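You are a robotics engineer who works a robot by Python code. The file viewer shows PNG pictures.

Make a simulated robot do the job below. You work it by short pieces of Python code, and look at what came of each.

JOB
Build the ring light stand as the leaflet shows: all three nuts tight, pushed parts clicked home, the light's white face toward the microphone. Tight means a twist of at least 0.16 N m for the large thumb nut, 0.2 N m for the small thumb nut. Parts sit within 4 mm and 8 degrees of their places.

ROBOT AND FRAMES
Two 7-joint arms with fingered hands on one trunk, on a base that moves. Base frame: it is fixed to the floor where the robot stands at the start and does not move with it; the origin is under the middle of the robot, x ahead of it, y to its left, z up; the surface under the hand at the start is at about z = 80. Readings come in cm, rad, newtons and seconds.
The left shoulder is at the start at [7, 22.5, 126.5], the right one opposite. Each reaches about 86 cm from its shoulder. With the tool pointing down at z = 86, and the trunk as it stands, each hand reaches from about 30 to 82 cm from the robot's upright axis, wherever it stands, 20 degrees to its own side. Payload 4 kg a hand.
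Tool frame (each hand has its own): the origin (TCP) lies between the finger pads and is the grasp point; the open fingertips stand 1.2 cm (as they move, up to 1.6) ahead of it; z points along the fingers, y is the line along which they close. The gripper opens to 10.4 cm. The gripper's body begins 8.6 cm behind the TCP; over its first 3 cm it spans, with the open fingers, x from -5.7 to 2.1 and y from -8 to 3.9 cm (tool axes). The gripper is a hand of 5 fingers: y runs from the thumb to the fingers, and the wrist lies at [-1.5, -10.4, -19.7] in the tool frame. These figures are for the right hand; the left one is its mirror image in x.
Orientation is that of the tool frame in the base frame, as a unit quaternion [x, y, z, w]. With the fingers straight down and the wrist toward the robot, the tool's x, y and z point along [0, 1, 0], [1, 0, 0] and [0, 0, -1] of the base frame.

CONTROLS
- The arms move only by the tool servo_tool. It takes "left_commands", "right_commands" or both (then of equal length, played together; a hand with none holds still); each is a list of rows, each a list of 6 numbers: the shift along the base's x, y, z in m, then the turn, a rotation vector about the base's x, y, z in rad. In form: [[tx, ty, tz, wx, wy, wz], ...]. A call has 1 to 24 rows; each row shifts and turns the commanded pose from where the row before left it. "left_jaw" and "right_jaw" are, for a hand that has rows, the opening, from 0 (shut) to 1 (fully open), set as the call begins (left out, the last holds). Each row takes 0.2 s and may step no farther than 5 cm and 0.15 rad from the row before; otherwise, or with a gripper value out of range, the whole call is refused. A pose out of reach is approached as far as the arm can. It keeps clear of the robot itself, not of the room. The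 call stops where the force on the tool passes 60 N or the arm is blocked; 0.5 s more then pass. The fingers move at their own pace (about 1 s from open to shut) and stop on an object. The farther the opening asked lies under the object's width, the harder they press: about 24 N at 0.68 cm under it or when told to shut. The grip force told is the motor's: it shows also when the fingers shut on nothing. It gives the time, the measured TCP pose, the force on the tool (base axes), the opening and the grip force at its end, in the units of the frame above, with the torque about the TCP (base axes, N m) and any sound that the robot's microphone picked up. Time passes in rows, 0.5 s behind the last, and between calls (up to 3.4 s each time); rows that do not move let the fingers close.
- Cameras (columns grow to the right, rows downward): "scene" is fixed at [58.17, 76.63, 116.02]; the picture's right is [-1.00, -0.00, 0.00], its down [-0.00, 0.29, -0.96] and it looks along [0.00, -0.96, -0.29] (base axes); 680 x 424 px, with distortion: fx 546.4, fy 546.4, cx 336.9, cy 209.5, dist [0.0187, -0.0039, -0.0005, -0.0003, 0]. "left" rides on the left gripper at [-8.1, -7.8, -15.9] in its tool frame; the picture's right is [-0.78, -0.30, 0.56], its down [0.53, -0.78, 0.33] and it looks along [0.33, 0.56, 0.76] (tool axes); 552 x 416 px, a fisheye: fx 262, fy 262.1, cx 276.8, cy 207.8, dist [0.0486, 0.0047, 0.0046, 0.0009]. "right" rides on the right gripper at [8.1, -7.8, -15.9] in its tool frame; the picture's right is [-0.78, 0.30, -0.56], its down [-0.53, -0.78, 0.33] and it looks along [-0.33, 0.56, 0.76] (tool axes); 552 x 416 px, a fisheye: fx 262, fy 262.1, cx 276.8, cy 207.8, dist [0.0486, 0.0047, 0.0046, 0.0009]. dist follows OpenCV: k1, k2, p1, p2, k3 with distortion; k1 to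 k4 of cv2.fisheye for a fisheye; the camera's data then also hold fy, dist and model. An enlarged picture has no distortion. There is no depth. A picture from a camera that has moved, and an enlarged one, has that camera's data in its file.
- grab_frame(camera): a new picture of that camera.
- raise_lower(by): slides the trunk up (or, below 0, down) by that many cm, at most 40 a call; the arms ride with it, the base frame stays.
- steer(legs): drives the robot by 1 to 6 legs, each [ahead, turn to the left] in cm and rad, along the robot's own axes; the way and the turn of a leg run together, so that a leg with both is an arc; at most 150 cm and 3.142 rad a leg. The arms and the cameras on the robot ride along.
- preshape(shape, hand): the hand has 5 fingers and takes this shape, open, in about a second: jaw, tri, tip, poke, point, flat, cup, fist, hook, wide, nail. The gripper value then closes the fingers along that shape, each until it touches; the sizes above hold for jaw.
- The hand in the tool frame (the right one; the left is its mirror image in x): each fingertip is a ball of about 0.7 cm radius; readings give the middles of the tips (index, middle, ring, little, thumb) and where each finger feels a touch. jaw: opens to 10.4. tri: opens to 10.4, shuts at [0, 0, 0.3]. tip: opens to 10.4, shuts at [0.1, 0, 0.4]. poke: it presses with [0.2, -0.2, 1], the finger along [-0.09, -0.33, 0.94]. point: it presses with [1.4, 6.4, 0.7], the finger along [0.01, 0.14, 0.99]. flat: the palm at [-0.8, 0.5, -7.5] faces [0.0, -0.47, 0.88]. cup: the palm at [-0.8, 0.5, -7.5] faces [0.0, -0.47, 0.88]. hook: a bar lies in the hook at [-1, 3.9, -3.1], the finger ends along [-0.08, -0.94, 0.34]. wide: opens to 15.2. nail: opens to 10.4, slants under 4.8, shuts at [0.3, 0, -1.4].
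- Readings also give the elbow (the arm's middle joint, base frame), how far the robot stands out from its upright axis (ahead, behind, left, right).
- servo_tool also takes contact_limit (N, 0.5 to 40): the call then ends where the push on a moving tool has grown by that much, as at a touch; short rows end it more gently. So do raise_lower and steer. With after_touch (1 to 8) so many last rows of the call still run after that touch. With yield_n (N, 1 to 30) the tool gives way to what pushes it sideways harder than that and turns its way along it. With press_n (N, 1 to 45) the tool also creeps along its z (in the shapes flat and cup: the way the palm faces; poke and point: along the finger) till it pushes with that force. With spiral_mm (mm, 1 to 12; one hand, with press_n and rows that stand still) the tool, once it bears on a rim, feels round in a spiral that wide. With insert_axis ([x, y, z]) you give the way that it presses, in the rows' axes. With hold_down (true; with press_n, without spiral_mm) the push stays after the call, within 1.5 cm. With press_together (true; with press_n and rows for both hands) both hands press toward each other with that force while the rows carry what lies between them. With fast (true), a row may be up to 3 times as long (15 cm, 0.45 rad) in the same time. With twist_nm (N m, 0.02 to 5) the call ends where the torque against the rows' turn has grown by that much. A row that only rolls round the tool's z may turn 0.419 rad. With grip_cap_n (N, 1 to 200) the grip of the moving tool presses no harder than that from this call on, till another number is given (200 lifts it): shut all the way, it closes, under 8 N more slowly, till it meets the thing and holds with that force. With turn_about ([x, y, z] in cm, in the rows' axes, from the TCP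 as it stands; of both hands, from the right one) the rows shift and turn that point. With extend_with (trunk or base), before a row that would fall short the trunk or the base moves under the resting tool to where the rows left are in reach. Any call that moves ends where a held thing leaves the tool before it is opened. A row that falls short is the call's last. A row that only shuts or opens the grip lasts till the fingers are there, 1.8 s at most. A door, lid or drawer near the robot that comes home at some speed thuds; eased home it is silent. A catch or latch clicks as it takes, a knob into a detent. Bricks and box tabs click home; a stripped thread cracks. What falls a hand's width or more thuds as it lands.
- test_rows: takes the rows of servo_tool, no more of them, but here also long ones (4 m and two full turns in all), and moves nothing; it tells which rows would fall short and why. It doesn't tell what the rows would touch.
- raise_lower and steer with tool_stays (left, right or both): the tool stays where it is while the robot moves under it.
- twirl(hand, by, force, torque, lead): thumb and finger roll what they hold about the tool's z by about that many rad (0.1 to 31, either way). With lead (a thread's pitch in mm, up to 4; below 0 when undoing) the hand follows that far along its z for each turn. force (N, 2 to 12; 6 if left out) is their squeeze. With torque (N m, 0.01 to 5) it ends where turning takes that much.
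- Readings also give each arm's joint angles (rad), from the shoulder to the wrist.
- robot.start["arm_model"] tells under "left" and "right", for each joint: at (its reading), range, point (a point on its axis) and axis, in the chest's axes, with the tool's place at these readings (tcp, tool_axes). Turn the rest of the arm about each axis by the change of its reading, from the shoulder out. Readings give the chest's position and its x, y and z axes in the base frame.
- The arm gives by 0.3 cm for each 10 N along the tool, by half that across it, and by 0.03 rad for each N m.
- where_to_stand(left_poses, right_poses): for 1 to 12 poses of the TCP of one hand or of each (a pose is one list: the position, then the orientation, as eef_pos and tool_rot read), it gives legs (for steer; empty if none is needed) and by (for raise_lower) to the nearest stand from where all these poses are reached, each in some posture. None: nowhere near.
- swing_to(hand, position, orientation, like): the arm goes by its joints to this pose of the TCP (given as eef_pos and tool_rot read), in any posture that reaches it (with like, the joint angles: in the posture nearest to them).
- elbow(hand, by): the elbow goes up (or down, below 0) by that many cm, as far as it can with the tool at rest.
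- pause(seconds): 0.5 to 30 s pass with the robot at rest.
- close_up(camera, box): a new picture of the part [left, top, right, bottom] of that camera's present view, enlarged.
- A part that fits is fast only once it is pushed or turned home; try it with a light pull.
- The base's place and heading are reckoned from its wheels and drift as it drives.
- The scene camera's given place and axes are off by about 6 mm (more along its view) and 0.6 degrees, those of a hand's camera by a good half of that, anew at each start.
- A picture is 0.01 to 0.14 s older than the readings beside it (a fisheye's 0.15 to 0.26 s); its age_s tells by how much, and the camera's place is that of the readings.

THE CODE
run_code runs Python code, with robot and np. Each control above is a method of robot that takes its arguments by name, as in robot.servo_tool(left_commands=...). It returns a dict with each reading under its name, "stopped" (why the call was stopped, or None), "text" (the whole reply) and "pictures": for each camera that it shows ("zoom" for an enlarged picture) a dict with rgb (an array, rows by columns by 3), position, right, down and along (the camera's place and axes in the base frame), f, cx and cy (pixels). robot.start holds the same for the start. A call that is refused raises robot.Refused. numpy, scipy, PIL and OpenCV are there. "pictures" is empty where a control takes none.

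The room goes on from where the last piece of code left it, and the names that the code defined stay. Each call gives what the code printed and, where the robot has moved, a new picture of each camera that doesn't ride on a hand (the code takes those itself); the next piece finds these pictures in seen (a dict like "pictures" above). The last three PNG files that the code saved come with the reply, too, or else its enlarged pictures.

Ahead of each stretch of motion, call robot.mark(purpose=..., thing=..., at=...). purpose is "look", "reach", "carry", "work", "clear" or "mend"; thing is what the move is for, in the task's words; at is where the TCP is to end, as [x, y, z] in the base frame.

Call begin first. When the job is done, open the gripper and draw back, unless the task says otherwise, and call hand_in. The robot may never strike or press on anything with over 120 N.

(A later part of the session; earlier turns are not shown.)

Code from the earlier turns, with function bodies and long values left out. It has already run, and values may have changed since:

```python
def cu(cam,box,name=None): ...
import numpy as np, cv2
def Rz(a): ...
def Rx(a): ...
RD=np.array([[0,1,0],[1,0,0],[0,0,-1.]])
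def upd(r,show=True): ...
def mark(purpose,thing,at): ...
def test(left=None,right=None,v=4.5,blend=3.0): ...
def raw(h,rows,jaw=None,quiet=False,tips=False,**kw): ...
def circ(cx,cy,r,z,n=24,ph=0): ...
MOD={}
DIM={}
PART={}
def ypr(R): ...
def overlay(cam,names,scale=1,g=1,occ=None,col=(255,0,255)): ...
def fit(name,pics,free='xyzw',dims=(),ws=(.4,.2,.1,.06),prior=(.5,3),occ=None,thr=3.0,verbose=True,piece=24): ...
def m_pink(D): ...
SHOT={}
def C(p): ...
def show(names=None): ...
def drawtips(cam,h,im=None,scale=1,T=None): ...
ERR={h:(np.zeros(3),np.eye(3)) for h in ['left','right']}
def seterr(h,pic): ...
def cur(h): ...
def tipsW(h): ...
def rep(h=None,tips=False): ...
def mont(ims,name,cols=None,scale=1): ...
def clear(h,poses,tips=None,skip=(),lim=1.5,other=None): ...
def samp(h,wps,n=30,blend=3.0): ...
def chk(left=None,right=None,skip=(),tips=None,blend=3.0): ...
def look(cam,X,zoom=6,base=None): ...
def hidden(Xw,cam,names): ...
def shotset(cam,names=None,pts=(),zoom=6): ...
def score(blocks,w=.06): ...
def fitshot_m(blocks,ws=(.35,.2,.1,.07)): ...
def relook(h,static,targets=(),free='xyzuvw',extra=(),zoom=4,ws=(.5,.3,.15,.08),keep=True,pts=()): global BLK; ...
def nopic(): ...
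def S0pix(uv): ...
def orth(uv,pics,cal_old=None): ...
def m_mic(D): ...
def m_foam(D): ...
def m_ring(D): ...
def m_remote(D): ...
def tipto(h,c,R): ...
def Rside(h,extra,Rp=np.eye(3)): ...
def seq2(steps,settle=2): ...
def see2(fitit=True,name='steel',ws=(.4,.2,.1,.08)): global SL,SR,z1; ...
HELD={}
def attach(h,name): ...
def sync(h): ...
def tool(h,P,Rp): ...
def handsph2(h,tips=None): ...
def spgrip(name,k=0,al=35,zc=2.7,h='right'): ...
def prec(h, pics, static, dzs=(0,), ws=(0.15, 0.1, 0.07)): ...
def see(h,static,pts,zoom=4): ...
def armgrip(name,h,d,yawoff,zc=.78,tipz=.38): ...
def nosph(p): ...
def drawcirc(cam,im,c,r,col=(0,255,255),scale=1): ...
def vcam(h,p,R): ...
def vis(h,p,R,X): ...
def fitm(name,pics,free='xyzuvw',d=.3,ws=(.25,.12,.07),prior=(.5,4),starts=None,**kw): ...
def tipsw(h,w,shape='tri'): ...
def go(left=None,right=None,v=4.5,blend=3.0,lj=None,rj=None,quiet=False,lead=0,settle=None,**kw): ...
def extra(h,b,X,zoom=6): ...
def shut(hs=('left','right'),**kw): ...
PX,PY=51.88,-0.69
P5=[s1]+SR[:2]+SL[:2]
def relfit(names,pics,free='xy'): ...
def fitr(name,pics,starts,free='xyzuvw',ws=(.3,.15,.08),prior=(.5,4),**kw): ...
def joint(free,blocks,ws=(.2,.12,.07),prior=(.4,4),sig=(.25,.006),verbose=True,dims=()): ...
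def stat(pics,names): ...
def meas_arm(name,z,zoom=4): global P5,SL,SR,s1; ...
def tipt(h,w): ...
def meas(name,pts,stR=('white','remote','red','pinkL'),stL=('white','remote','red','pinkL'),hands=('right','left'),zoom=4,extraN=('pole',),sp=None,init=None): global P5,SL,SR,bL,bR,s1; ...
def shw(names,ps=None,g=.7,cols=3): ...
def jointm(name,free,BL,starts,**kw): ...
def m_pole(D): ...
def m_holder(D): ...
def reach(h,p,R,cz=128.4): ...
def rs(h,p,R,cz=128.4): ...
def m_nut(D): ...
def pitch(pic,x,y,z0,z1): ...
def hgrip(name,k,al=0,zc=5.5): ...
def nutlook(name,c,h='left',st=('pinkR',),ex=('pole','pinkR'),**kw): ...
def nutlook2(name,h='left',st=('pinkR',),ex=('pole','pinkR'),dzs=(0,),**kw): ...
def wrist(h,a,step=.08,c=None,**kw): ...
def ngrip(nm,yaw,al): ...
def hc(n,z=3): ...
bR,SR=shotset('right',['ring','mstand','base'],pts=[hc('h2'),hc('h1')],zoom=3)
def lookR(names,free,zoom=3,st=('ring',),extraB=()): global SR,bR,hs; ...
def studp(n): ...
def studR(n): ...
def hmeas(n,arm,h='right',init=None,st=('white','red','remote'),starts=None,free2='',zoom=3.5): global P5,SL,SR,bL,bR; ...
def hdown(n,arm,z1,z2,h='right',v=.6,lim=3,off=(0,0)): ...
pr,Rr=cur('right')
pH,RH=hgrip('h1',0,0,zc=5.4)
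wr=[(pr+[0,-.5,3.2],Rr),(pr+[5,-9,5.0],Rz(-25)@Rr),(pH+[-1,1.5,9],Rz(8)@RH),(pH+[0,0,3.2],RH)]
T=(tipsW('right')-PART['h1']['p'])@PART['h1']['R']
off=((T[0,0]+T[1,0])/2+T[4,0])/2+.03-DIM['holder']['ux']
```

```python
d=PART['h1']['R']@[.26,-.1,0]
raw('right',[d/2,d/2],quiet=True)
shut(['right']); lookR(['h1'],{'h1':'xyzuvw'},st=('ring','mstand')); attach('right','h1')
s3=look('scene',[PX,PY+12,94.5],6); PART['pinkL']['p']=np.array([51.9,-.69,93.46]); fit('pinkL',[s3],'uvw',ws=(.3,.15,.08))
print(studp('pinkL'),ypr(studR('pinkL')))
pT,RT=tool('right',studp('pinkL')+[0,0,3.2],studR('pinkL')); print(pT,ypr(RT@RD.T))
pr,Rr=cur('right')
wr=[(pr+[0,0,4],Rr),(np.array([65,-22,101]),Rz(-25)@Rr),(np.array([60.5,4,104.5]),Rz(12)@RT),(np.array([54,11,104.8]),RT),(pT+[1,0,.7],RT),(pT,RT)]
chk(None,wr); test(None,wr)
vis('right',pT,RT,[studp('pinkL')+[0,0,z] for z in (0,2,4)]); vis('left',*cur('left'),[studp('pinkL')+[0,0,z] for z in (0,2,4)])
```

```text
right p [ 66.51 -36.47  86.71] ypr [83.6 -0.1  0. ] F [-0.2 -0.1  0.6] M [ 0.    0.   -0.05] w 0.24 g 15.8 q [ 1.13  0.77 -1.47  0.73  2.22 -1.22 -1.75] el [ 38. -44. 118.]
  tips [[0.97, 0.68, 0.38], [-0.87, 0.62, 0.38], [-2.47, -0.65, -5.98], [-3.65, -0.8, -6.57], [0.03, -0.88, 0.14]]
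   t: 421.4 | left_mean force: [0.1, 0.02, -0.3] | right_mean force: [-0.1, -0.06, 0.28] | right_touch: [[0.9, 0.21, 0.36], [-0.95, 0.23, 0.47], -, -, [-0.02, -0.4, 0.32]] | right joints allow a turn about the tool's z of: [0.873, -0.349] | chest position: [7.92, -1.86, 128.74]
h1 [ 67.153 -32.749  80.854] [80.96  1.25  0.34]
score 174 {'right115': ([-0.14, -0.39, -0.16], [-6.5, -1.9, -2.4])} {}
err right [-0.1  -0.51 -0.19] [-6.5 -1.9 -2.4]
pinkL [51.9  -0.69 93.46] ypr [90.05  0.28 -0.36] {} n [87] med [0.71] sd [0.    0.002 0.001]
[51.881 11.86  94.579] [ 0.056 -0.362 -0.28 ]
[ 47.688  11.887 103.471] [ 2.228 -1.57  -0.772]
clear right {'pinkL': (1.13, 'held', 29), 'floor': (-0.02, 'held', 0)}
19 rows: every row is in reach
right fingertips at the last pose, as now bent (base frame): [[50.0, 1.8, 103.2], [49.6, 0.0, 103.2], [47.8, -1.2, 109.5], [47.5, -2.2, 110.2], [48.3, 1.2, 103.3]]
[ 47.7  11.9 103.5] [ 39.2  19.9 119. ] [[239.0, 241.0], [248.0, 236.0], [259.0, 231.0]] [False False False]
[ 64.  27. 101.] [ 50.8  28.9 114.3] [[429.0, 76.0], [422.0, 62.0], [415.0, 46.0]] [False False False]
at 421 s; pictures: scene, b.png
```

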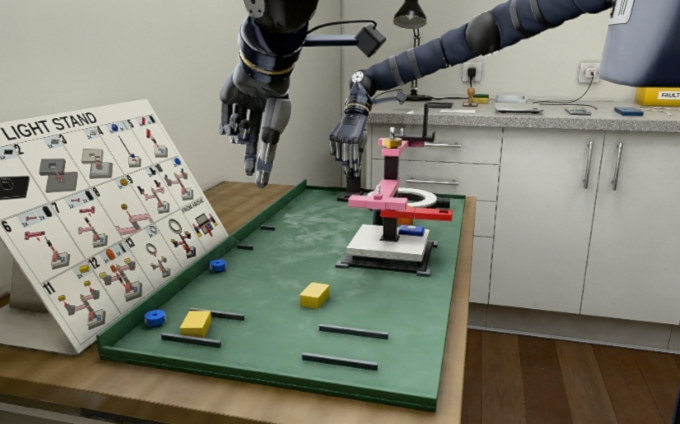

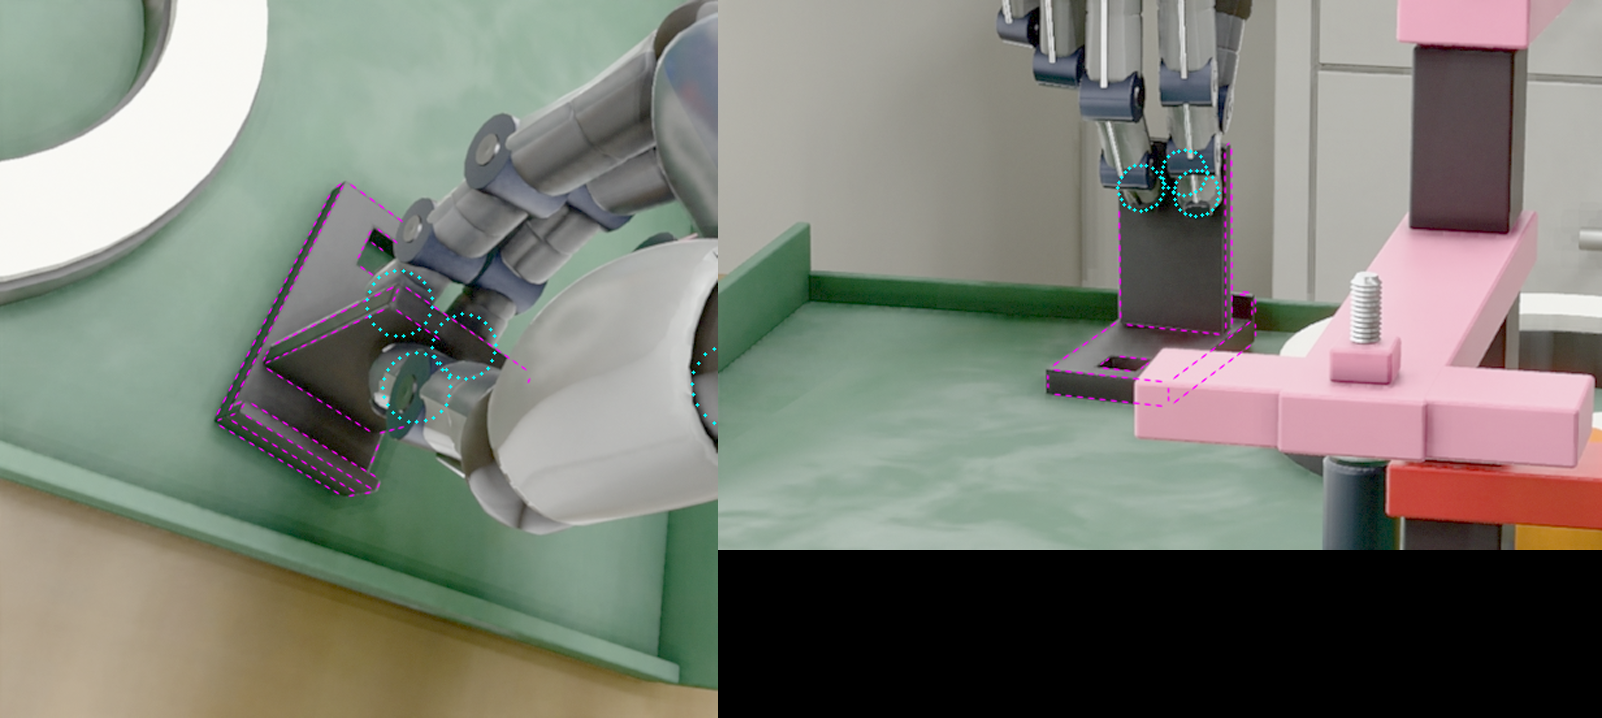

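```python
mark('carry','holder',pT-[0,0,3.2])
go(None,wr,v=4.3)
ERR['right']=(np.array([0,-.15,-.05]),np.eye(3)); sync('right'); show(['h1'])
hmeas('h1','pinkL',free2='zuvw')
```

```text
right p [ 47.54  11.9  103.48] ypr [ 2.6 -2.1 -1. ] F [0.1 1.2 0.3] M [-0.    0.02 -0.03] w 0.19 g 16.4 q [ 1.48 -0.06 -1.68  1.93  0.82 -1.77  1.91] el [ 48. -18. 125.]
   t: 426.0 | left_mean force: [0.45, 0.14, -0.06] | right_mean force: [-0.12, -0.13, -0.52] | right_touch: [[0.95, 0.22, 0.36], [-0.87, 0.18, 0.46], -, -, [-0.01, -0.41, 0.35]] | right joints allow a turn about the tool's z of: [1.222, -3.84] | chest position: [7.92, -1.71, 128.35]
h1 [51.88 12.28 97.96] [ 0.5 -0.8 -0.1]
228 [51.62 12.16 97.65] [ 0.6  1.9 -0.8]
218 [51.61 12.22 97.66] [ 0.8  2.  -0.8]
175 [51.73 12.18 97.94] [ 0.3 -2.8  0.2]
{'right116': ([0.03, -0.22, -0.04], [1.6, -0.6, -4.2])}
h1 [51.618 12.159 97.652] [ 0.63  1.92 -0.82]
pinkL [51.9   -0.69  93.615] [90.12  0.96 -0.15]
score 227 {'right116': ([0.04, -0.23, -0.03], [1.3, 0.4, -3.2])} {}
err right [ 0.01 -0.23 -0.04] [ 1.3  0.4 -3.2]
hole-stud in arm frame [-0.244  0.236  3.073] [0.5 2.1 0.1]
at 426 s; pictures: scene, b.png
```

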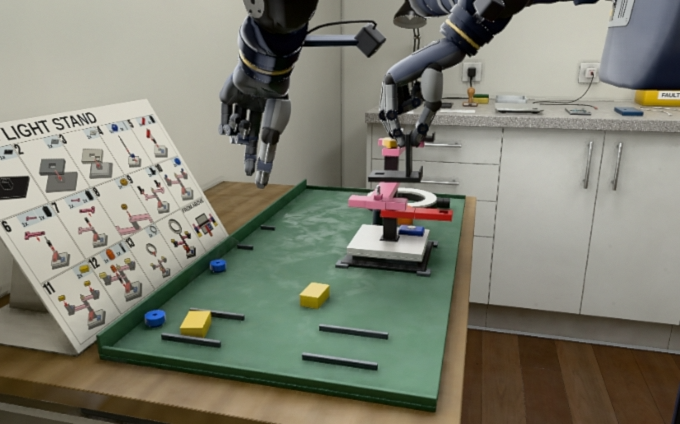

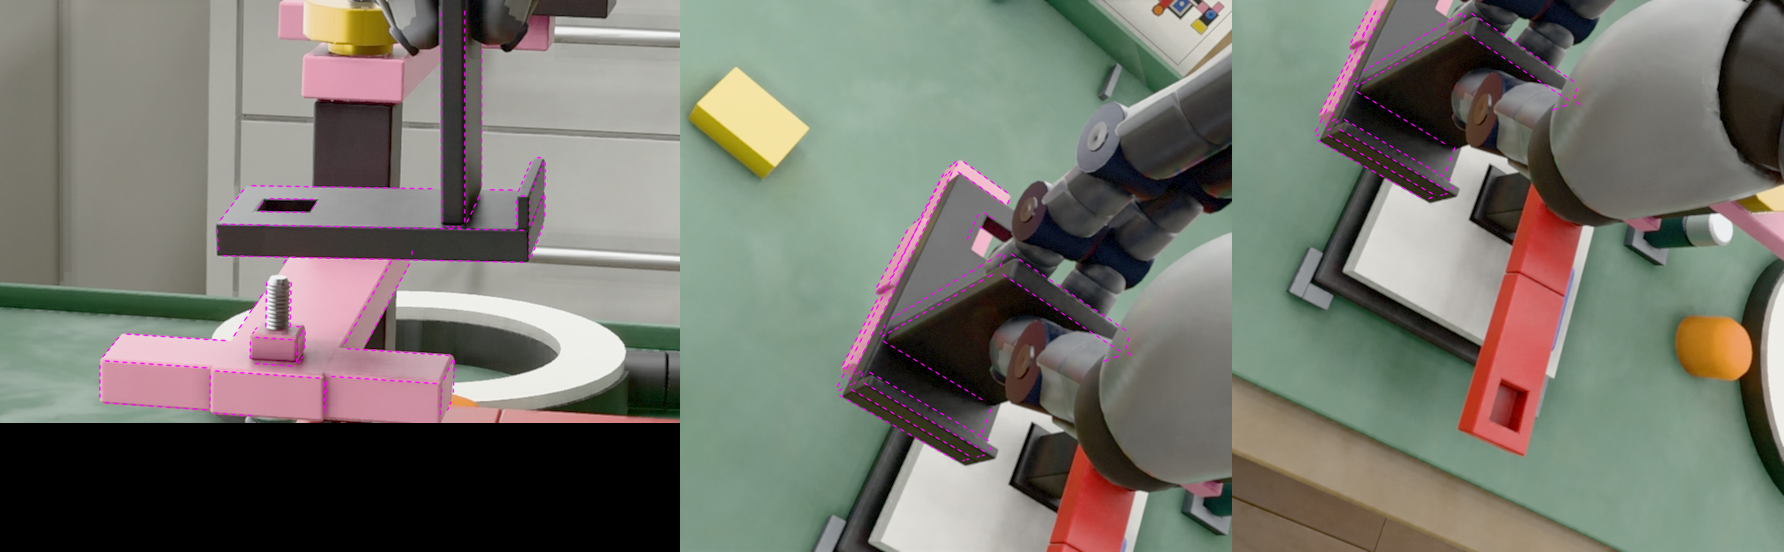

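```python
hdown('h1','pinkL',2.55,1.0)
hmeas('h1','pinkL',init=SHOT[bR['shot']],free2='yzuvw')
```

```text
right p [ 47.71  11.81 101.26] ypr [ 1.6 -4.  -1. ] F [-0.  -0.4 -0.6] M [ 0.   -0.01  0.06] w 0.19 g 16.3 q [ 1.35 -0.06 -1.68  1.93  0.66 -1.84  1.88] el [ 47. -18. 121.]
   t: 428.4 | left_mean force: [-0.17, -0.01, -0.09] | right_mean force: [0.12, -0.06, -0.49] | right_touch: [[1.04, 0.16, 0.43], [-0.89, 0.11, 0.4], -, -, [0.03, -0.42, 0.23]] | right joints allow a turn about the tool's z of: [1.222, -3.84] | chest position: [7.79, -1.87, 128.69]
250 [51.85 11.59 95.43] [-0.5 -0.  -1.2]
247 [51.87 11.59 95.43] [-0.6 -0.4 -1.3]
198 [51.68 11.55 95.41] [-1.8  2.7 -3.2]
{'right117': ([0.09, -0.2, -0.1], [-0.3, -1.2, -7.2])}
h1 [51.833 11.736 95.471] [-0.45  0.02 -1.19]
pinkL [51.9   -0.503 93.496] [90.31  0.07  0.02]
score 261 {'right117': ([0.06, -0.01, -0.03], [-3.3, -0.3, -4.8])} {}
err right [ 0.02 -0.11  0.  ] [-3.3 -0.3 -4.8]
hole-stud in arm frame [-0.002 -0.309  0.81 ] [-0.8 -0.  -1.1]
at 428 s; pictures: scene, b.png
```

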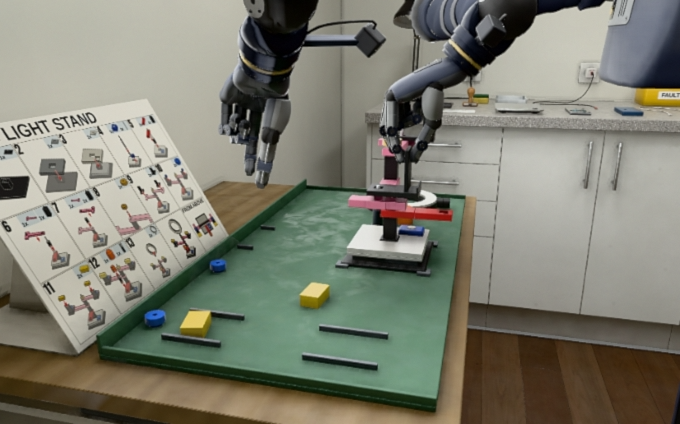

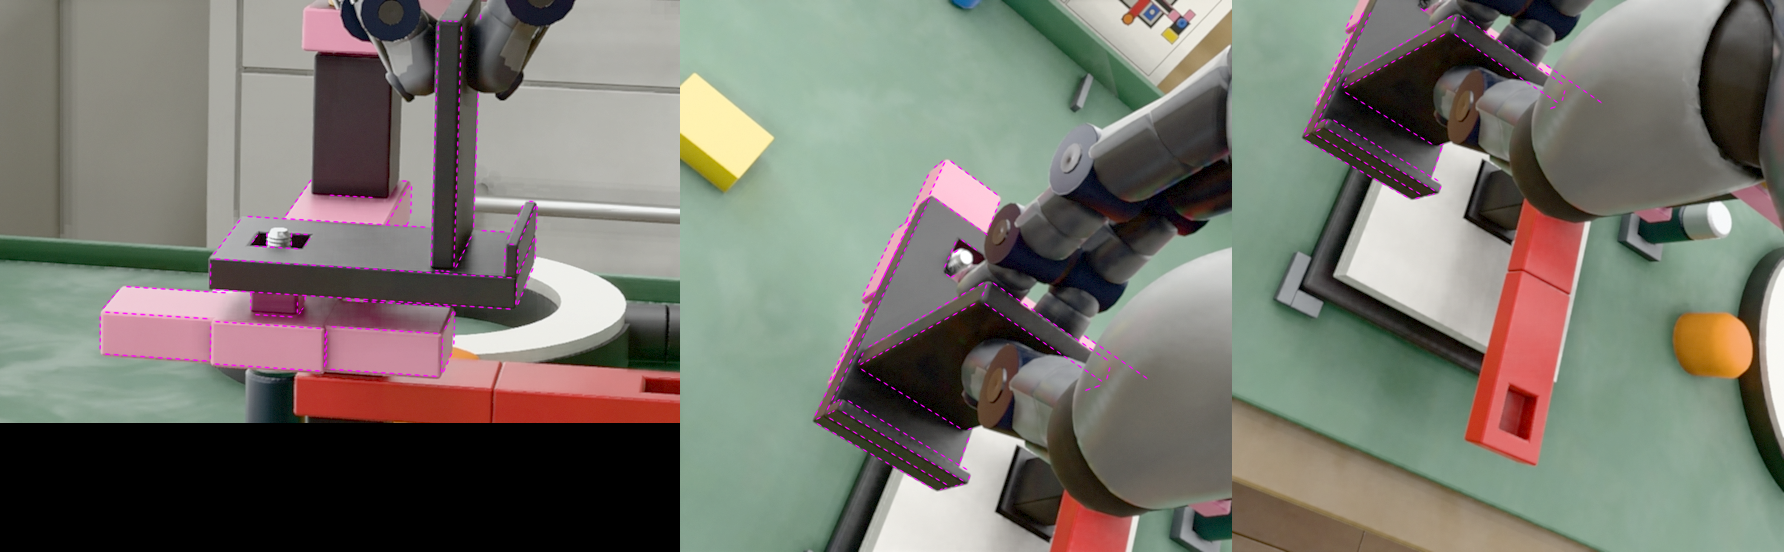

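```python
def m_pink2(D):
    e,s,hh,cy=m_pink(D); return (e+circ(D['sx'],0,.22,D['sz'],10),s,hh,cy)
MOD['pink']=m_pink2
S=studp('pinkL')
z1=extra('right',bR,S+[0,0,1.8],8)
bL,SL=shotset('left',['white','red'],pts=[S+[0,0,1.5]],zoom=6); SHOT[bL['shot']]=np.zeros(6)
z2=look('scene',S+[0,0,1.3],12)
BL=[(p,k) for p in P5+[z1,SL[0]] for k in ('h1','pinkL')]+stat(SR,['white','red'])+stat(SL,['white','red'])
joint({'h1':'xyzuvw','pinkL':'xyzuvw'},BL,ws=(.25,.15,.08),prior=(.3,3))
print(((PART['h1']['p']-studp('pinkL'))@studR('pinkL')).round(3),ypr(studR('pinkL').T@PART['h1']['R']).round(1))
mont([overlay(C(p),['h1','pinkL'],1,.6) for p in (z1,SL[0],z2)],'b.png',3)
```

```text
h1 [51.83  11.791 95.486] [-0.34  0.05 -1.14]
pinkL [51.9   -0.442 93.491] [90.36 -0.    0.13]
score 445 {'left118': ([-0.06, -0.02, -0.04], [-2.6, -7.1, -3.7]), 'right117': ([0.06, 0.03, 0.02], [-3.9, 1.5, -2.4])} {}
[ 0.002 -0.311  0.815] [-0.7 -0.1 -1.1]
at 428 s; pictures: b.png
```

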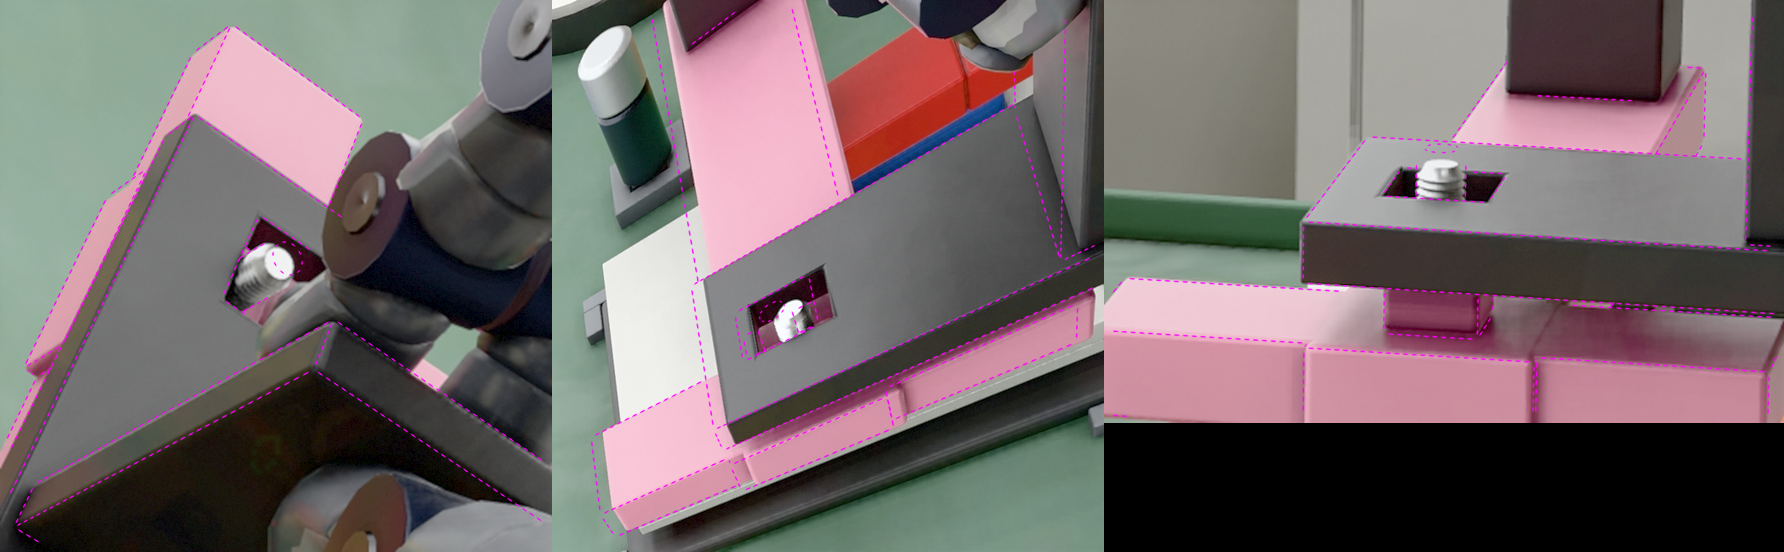

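```python
DIM['pink']['sz']=3.1; seterr('right',bR)
hdown('h1','pinkL',.78,-.08,v=.3,lim=2.5,off=(0,-.03))
hmeas('h1','pinkL',init=SHOT[bR['shot']],free2='yzuvw')
```

```text
err right [ 0.02 -0.05  0.04] [-3.9  1.5 -2.4]
right p [ 47.58  12.25 100.49] ypr [ 2.7 -3.7 -0.1] F [ 0.1  0.1 -0.8] M [-0.    0.01  0.01] w 0.19 g 15.8 q [ 1.27 -0.04 -1.66  1.93  0.58 -1.83  1.83] el [ 47. -19. 119.]
   t: 431.0 | left_mean force: [-0.02, -0.01, -0.01] | right_mean force: [0.37, 0.32, -0.21] | right_touch: [[0.83, 0.26, 0.41], [-0.87, 0.16, 0.46], -, -, [0.05, -0.37, 0.31]] | right joints allow a turn about the tool's z of: [1.222, -3.84] | chest position: [7.97, -1.8, 128.84]
234 [51.78 12.13 94.63] [ 0.6  0.1 -0.2]
230 [51.78 12.12 94.64] [ 0.5  0.2 -0.4]
174 [51.58 12.38 94.86] [ 1.2 -2.4 -1. ]
{'right119': ([-0.04, 0.17, -0.04], [-3.5, 0.9, -2.8])}
h1 [51.782 12.105 94.627] [ 0.56  0.09 -0.16]
pinkL [51.9   -0.466 93.501] [90.54  0.09 -0.37]
score 235 {'right119': ([-0.02, 0.14, -0.06], [-3.2, 1.5, -2.9])} {}
err right [-0.06  0.07 -0.05] [-3.2  1.5 -2.9]
hole-stud in arm frame [ 0.008  0.025 -0.033] [ 0.   0.5 -0.1]
at 431 s; pictures: scene, b.png
```

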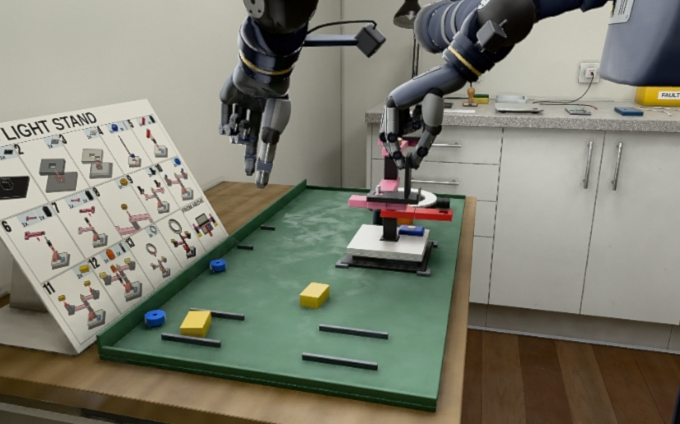

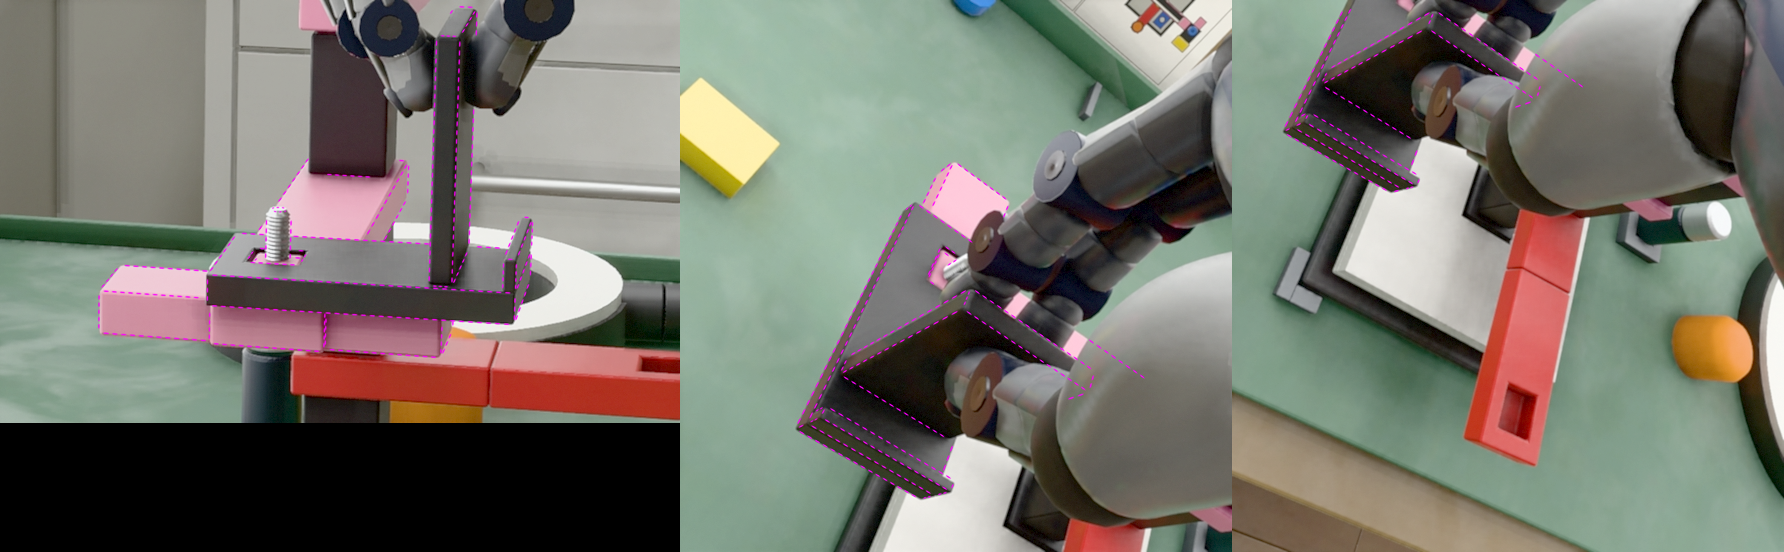

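```python
del HELD['right']; pr,Rr=cur('right'); pl,Rl=cur('left')
pWR=np.array([67,-23,98.]); RWR=Rz(90)@Rx(30)@RD
wr=[(pr+[0,0,3.3],Rr),(np.array([57,10,106]),Rz(10)@Rr),(np.array([65,-8,104]),Rz(55)@Rx(15)@RD),(pWR,RWR)]
pN,RN=ngrip('nutA',-68,18); preN=pN+[-.8,0,4.5]
wl=[(preN+[-4,0,5],None),(preN,RN)]
clear('right',samp('right',wr,50),tipsw('right',2.8),other=samp('left',wl,50)); clear('left',samp('left',wl),None); clear('left',[(preN,RN)],tipt('left',10.4)); test(wl,wr)
print(rs('left',pN,RN))
```

```text
clear right {'h1': (1.0, 'index8', 1)}
clear left {}
clear left {}
18 rows: right hand would fall short: row 15, 16 (row 15: the arm is stretched; short by 0.6 cm and 0.017 rad; the last pose is in reach with the trunk moved by -10.0 cm; with extend_with the robot looks for a place from which the rows are in reach)
left fingertips at the last pose, as now bent (base frame): [[81.9, 9.4, 86.1], [83.6, 9.6, 86.7], [82.7, 13.2, 92.9], [83.6, 13.5, 93.8], [81.8, 15.5, 86.5]]
right fingertips at the last pose, as now bent (base frame): [[59.1, -37.1, 98.2], [60.6, -37.6, 97.2], [65.1, -39.7, 102.4], [66.3, -40.2, 102.2], [59.6, -38.9, 97.9]]
(0.0, 0.42)
at 431 s; pictures: scene
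```

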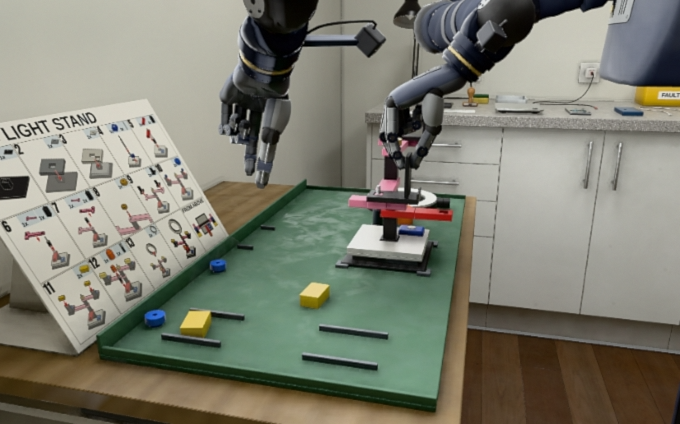

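```python
pWR=np.array([65.5,-24,98.]); RWR=Rz(65)@Rx(20)@RD
wr=[(pr+[0,0,3.3],Rr),(np.array([57,10,106]),Rz(10)@Rr),(np.array([64,-8,104.5]),Rz(40)@Rx(10)@RD),(pWR,RWR)]
clear('right',samp('right',wr,50),tipsw('right',2.8),other=samp('left',wl,50)); r=test(wl,wr)
vis('right',pWR,RWR,[studp('pinkR')+[0,0,2],studp('pinkL')+[0,0,2]])
if 'every row is in reach' in r['text']:
    mark('reach','small thumb nut',pN)
    go(wl,wr,rj=2.8/10.4,lead=2,settle=0)
    upd(robot.preshape(shape='tip',hand='left')); upd(robot.pause(seconds=.5)); rep('left',True)
    bL,SL=shotset('left',['y1','y2'],pts=[PART['nutA']['p']+[0,0,1]],zoom=4); SHOT[bL['shot']]=np.array([.1,-.1,-.1,0,0,0])
    joint({},[(SL[0],'nutA')]+stat(SL,['y1','y2']),ws=(.5,.3,.15,.08)); seterr('left',bL)
    mont([drawtips(C(p),'left',overlay(C(p),['nutA','y1','y2'],1,.7)) for p in (SL[0],bL)],'b.png',2,scale=1.4)
    print(cur('left')[0]-preN)
```

```text
clear right {'h1': (1.0, 'index8', 1)}
16 rows: every row is in reach
left fingertips at the last pose, as now bent (base frame): [[81.9, 9.3, 86.1], [83.6, 9.6, 86.7], [82.7, 13.2, 92.9], [83.6, 13.4, 93.8], [81.8, 15.5, 86.5]]
right fingertips at the last pose, as now bent (base frame): [[57.9, -37.5, 98.0], [59.1, -38.6, 97.4], [61.6, -41.8, 103.3], [62.5, -42.8, 103.3], [57.6, -39.3, 97.9]]
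[ 65.5 -24.   98. ] [ 60.5 -30.1 115.6] [[105.0, 111.0], [160.0, 32.0]] [False False]
left p [77.09 31.11 86.61] ypr [-68.3  -0.2  18. ] F [ 0.1  1.2 -0.6] M [-0.   -0.04  0.01] w 4.58 g 0.0 q [ 1.2   0.65 -1.64  0.78  2.26 -0.68 -1.59] el [ 40.  41. 119.]
right p [ 65.38 -24.05  97.77] ypr [64.5 -0.1 20.3] F [ 0.8 -0.2 -0.2] M [-0.04 -0.01  0.01] w 3.02 g 0.0 q [ 1.18  0.78 -1.27  1.1   2.04 -1.29 -0.87] el [ 39. -44. 120.]
   t: 435.7 | left_mean force: [0.25, -0.19, 0.1] | right_mean force: [-0.32, -0.25, -0.23] | left joints allow a turn about the tool's z of: [0.349, -0.524] | right joints allow a turn about the tool's z of: [3.316, -0.698] | chest position: [7.75, -1.79, 128.52]
left p [77.08 31.1  86.61] ypr [-68.2  -0.3  18. ] F [-0.4  0.5 -0.5] M [ 0.01  0.   -0.02] w 9.91 g 0.0 q [ 1.2   0.65 -1.64  0.78  2.26 -0.68 -1.59] el [ 40.  41. 119.]
  tips [[-0.04, 5.96, 0.18], [0.91, -0.37, -4.75], [2.56, -0.72, -5.63], [3.73, -0.81, -6.18], [0.07, -5.84, 0.17]]
   t: 437.1 | left_mean force: [-0.25, 0.01, -0.2] | right_mean force: [-0.19, 0.3, 0.17] | chest position: [7.76, -1.83, 128.52]
score 72 {'left120': ([0.48, -0.28, -0.11], [-0.7, -2.9, -2.4])} {}
err left [ 0.51 -0.32 -0.06] [-0.7 -2.9 -2.4]
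[ 0.438 -0.364  0.085]
at 437 s; pictures: scene, b.png
```

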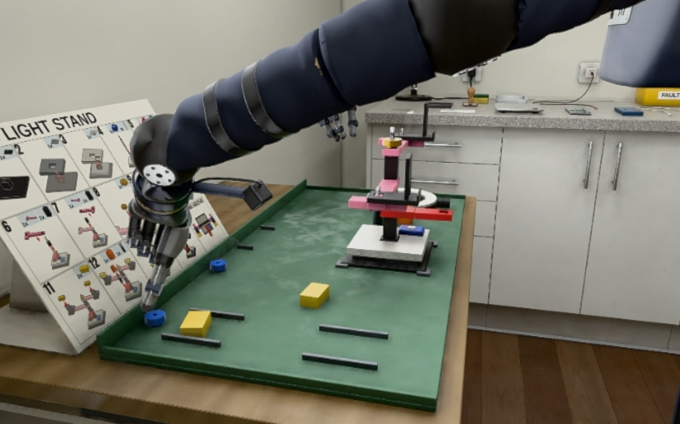

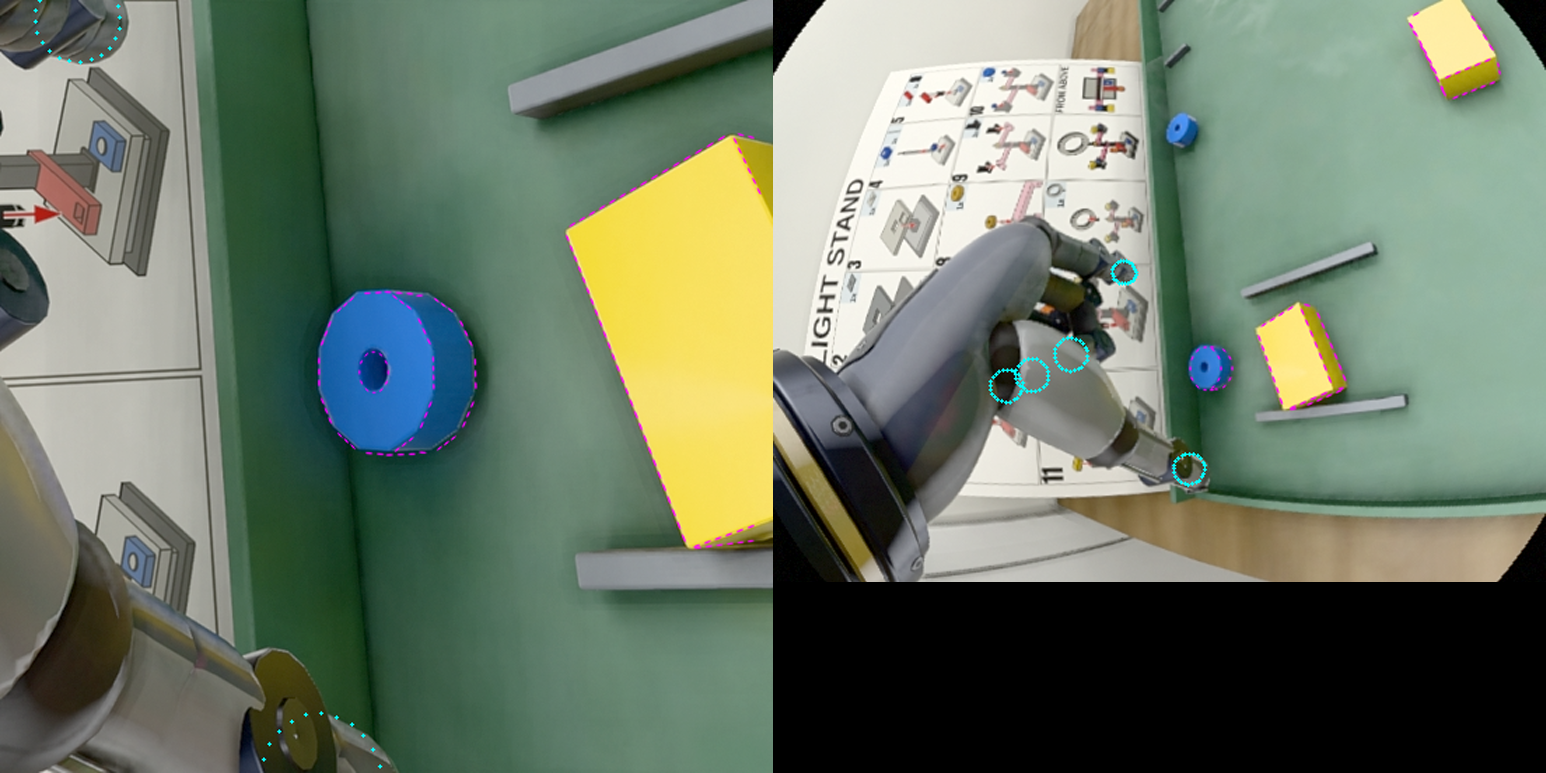

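```python
sA=look('scene',PART['nutA']['p']+[0,0,3],5); sA['occ']=list(PART)
z=extra('left',bL,PART['nutA']['p']+[0,0,1],8)
fitr('nutA',[z,sA],[(PART['nutA']['p'].copy(),Rz(a)) for a in (0,8,16,24)],free='w',ws=(.12,.06),prior=(.5,12),piece=12)
L1=cu('left',[180,20,290,130]); L2=cu('left',[190,110,290,210])
mont([drawtips(C(sA),'left',overlay(C(sA),['nutA','y1'],1,.7)),overlay(C(z),['nutA'],1,.7),np.rot90(L1['rgb'],-1),np.rot90(L2['rgb'],-1)],'b.png',2,scale=1.5)
```

```text
[35, 34, 33, 33] nutA [78.007 31.192 80.831] ypr [10.41  0.    0.  ] {} n [104, 45] med [1.93, 0.41] sd [0.019]
at 437 s; pictures: b.png
```

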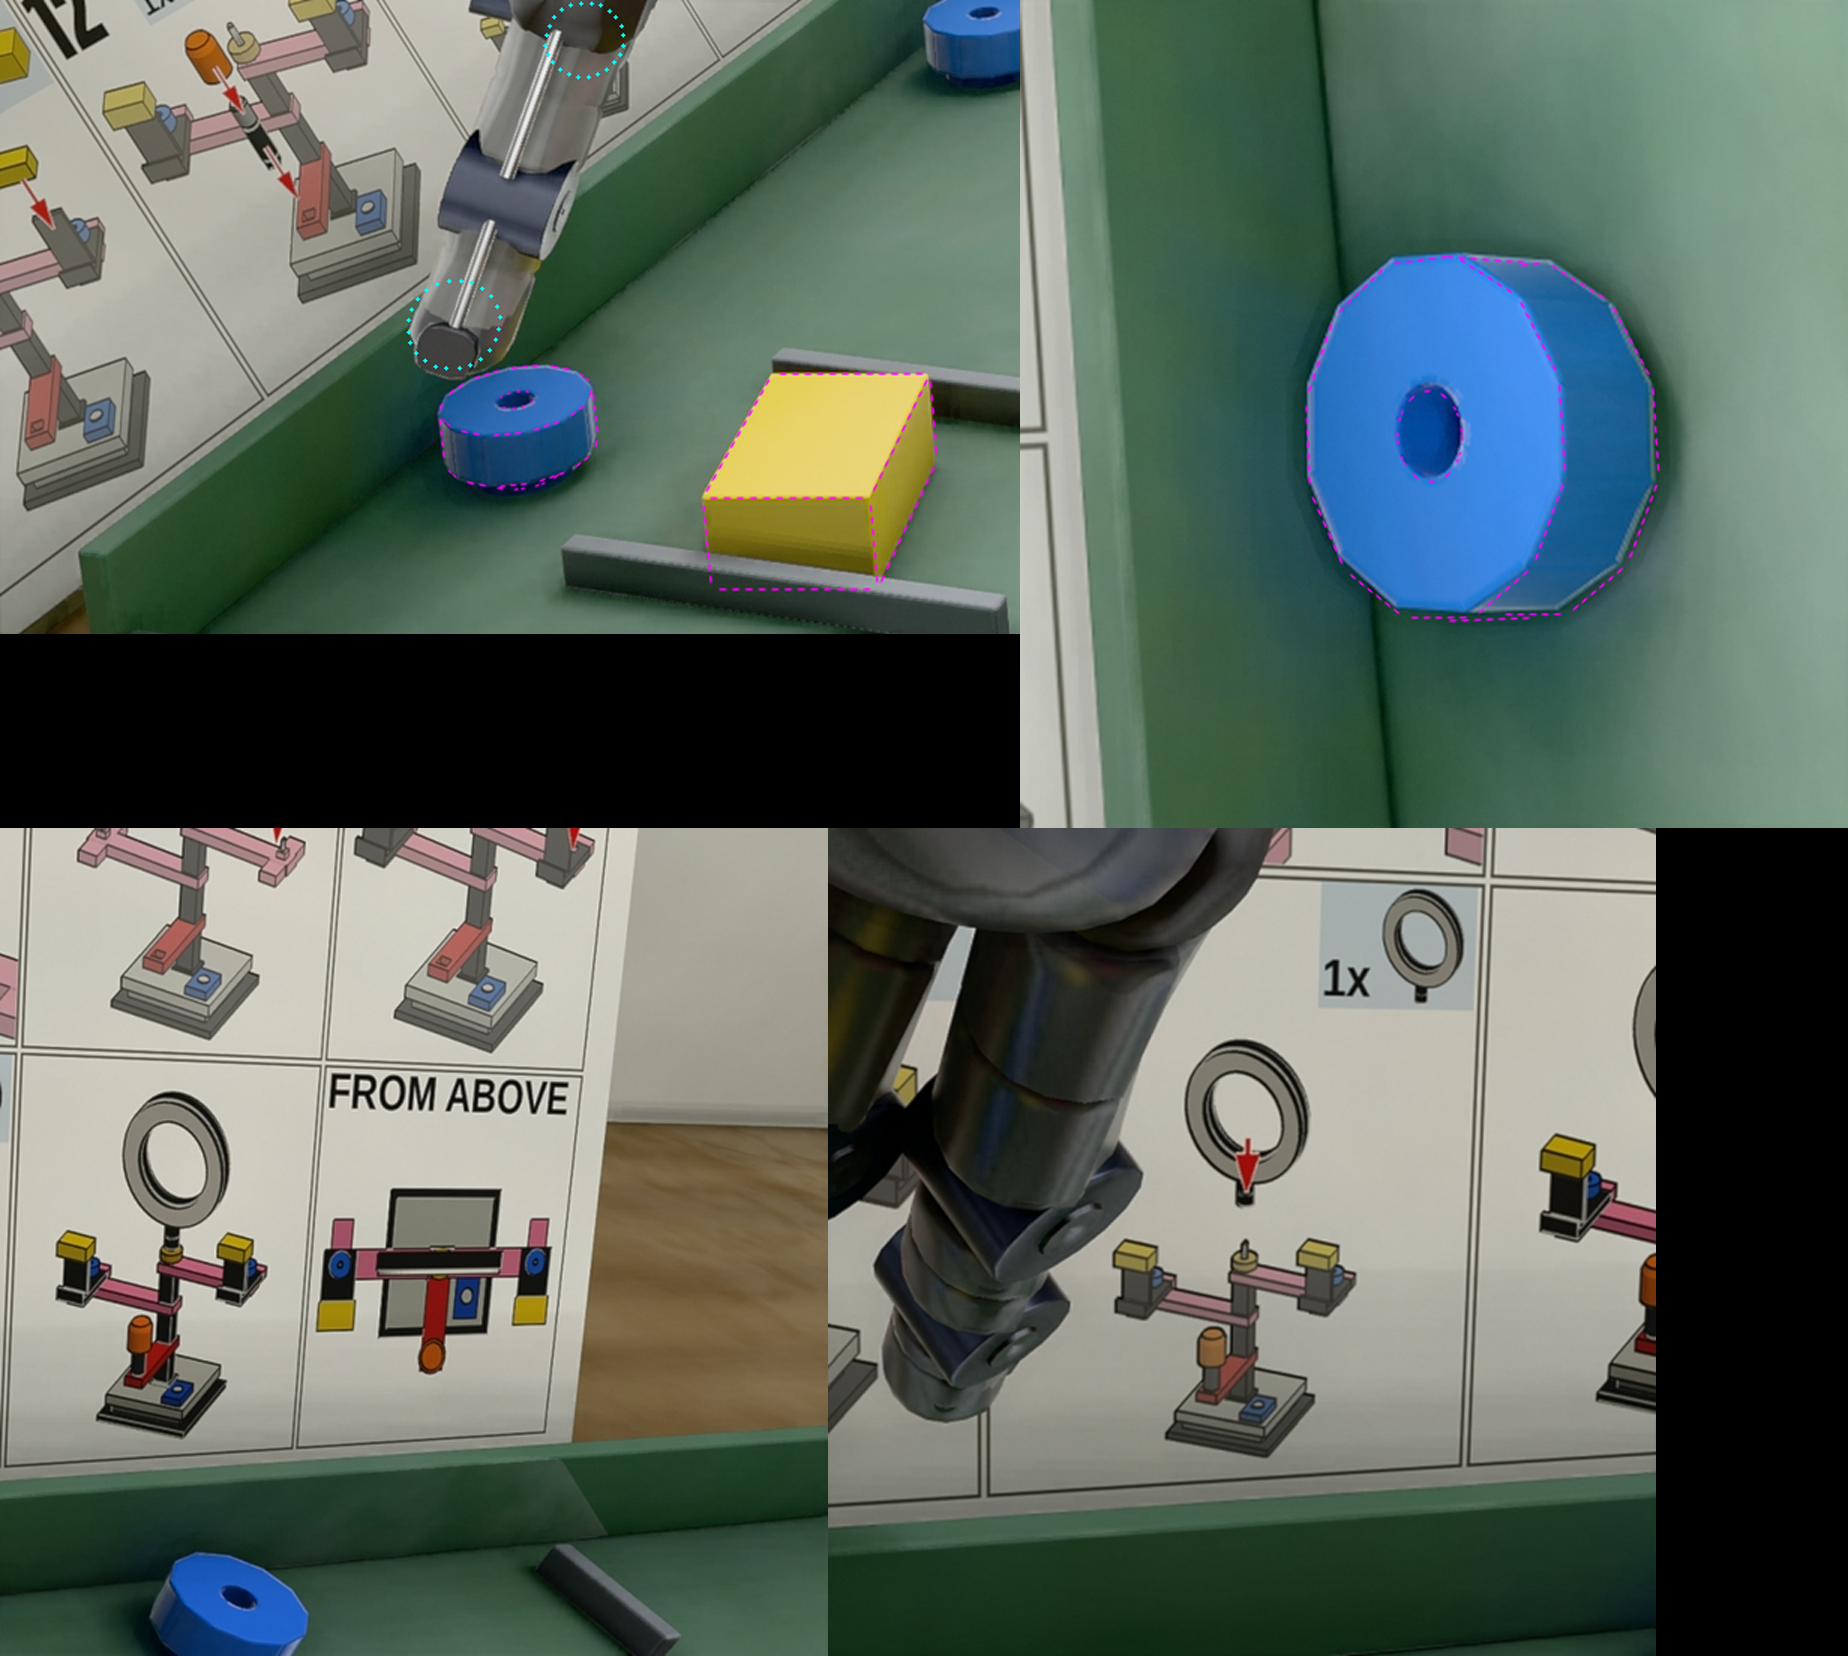

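```python
pN,RN=ngrip('nutA',-67,18)
clear('left',[(pN,RN)],tipt('left',3.4))
go([(pN+[0,0,3],RN),(pN+[0,0,.08],RN)],None,v=.7,blend=.6,lj=3.4/10.4,contact_limit=3,settle=1)
def nlook(nm,st=('y1','y2'),free=None,ws=(.4,.25,.15,.08),init=None):
    global bL,SL,sA
    old=SHOT[bL['shot']].copy() if init is None else np.array(init,float)
    bL,SL=shotset('left',list(st),pts=[PART[nm]['p']+[0,0,1]],zoom=4); SHOT[bL['shot']]=old
    sA=look('scene',PART[nm]['p']+[0,0,1.5],6); sA['occ']=list(PART)
    joint(free or {},[(SL[0],nm),(sA,nm)]+stat(SL,st),ws=ws,prior=(.4,8)); seterr('left',bL)
    mont([drawtips(C(p),'left',overlay(C(p),[nm],1,.7)) for p in (SL[0],sA)],'b.png',2,scale=1.4)
    print('tips-nut (tool yaw frame)',((tipsW('left')-PART[nm]['p'])@Rz(ypr(cur('left')[1]@RD.T)[0]))[[0,4]].round(2).tolist())
nlook('nutA')
```

```text
clear left {'nutA': (0.44, 'thumb8', 0), 'floor': (0.15, 'index8', 0), 'backwall': (0.44, 'index8', 0), 'rail3': (0.93, 'thumb7', 0)}
left p [77.87 31.11 82.21] ypr [-67.1  -0.   18.2] F [-0.1 -0.2  0.2] M [-0.01 -0.02  0.01] w 3.17 g 0.1 q [ 1.11  0.52 -1.59  0.53  2.35 -0.71 -1.77] el [ 41.  38. 116.]
   t: 440.0 | left_mean force: [0.23, 0.17, 0.32] | right_mean force: [-0.07, 0.49, -0.16] | left joints allow a turn about the tool's z of: [0.0, -0.873] | chest position: [7.94, -1.88, 128.74]
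score 70 {'left121': ([0.25, -0.24, -0.11], [-0.3, -0.9, 5.2])} {}
err left [ 0.27 -0.17 -0.1 ] [-0.3 -0.9  5.2]
tips-nut (tool yaw frame) [[2.18, -0.18, 0.98], [-2.75, -0.22, 1.12]]
at 440 s; pictures: scene, b.png
```

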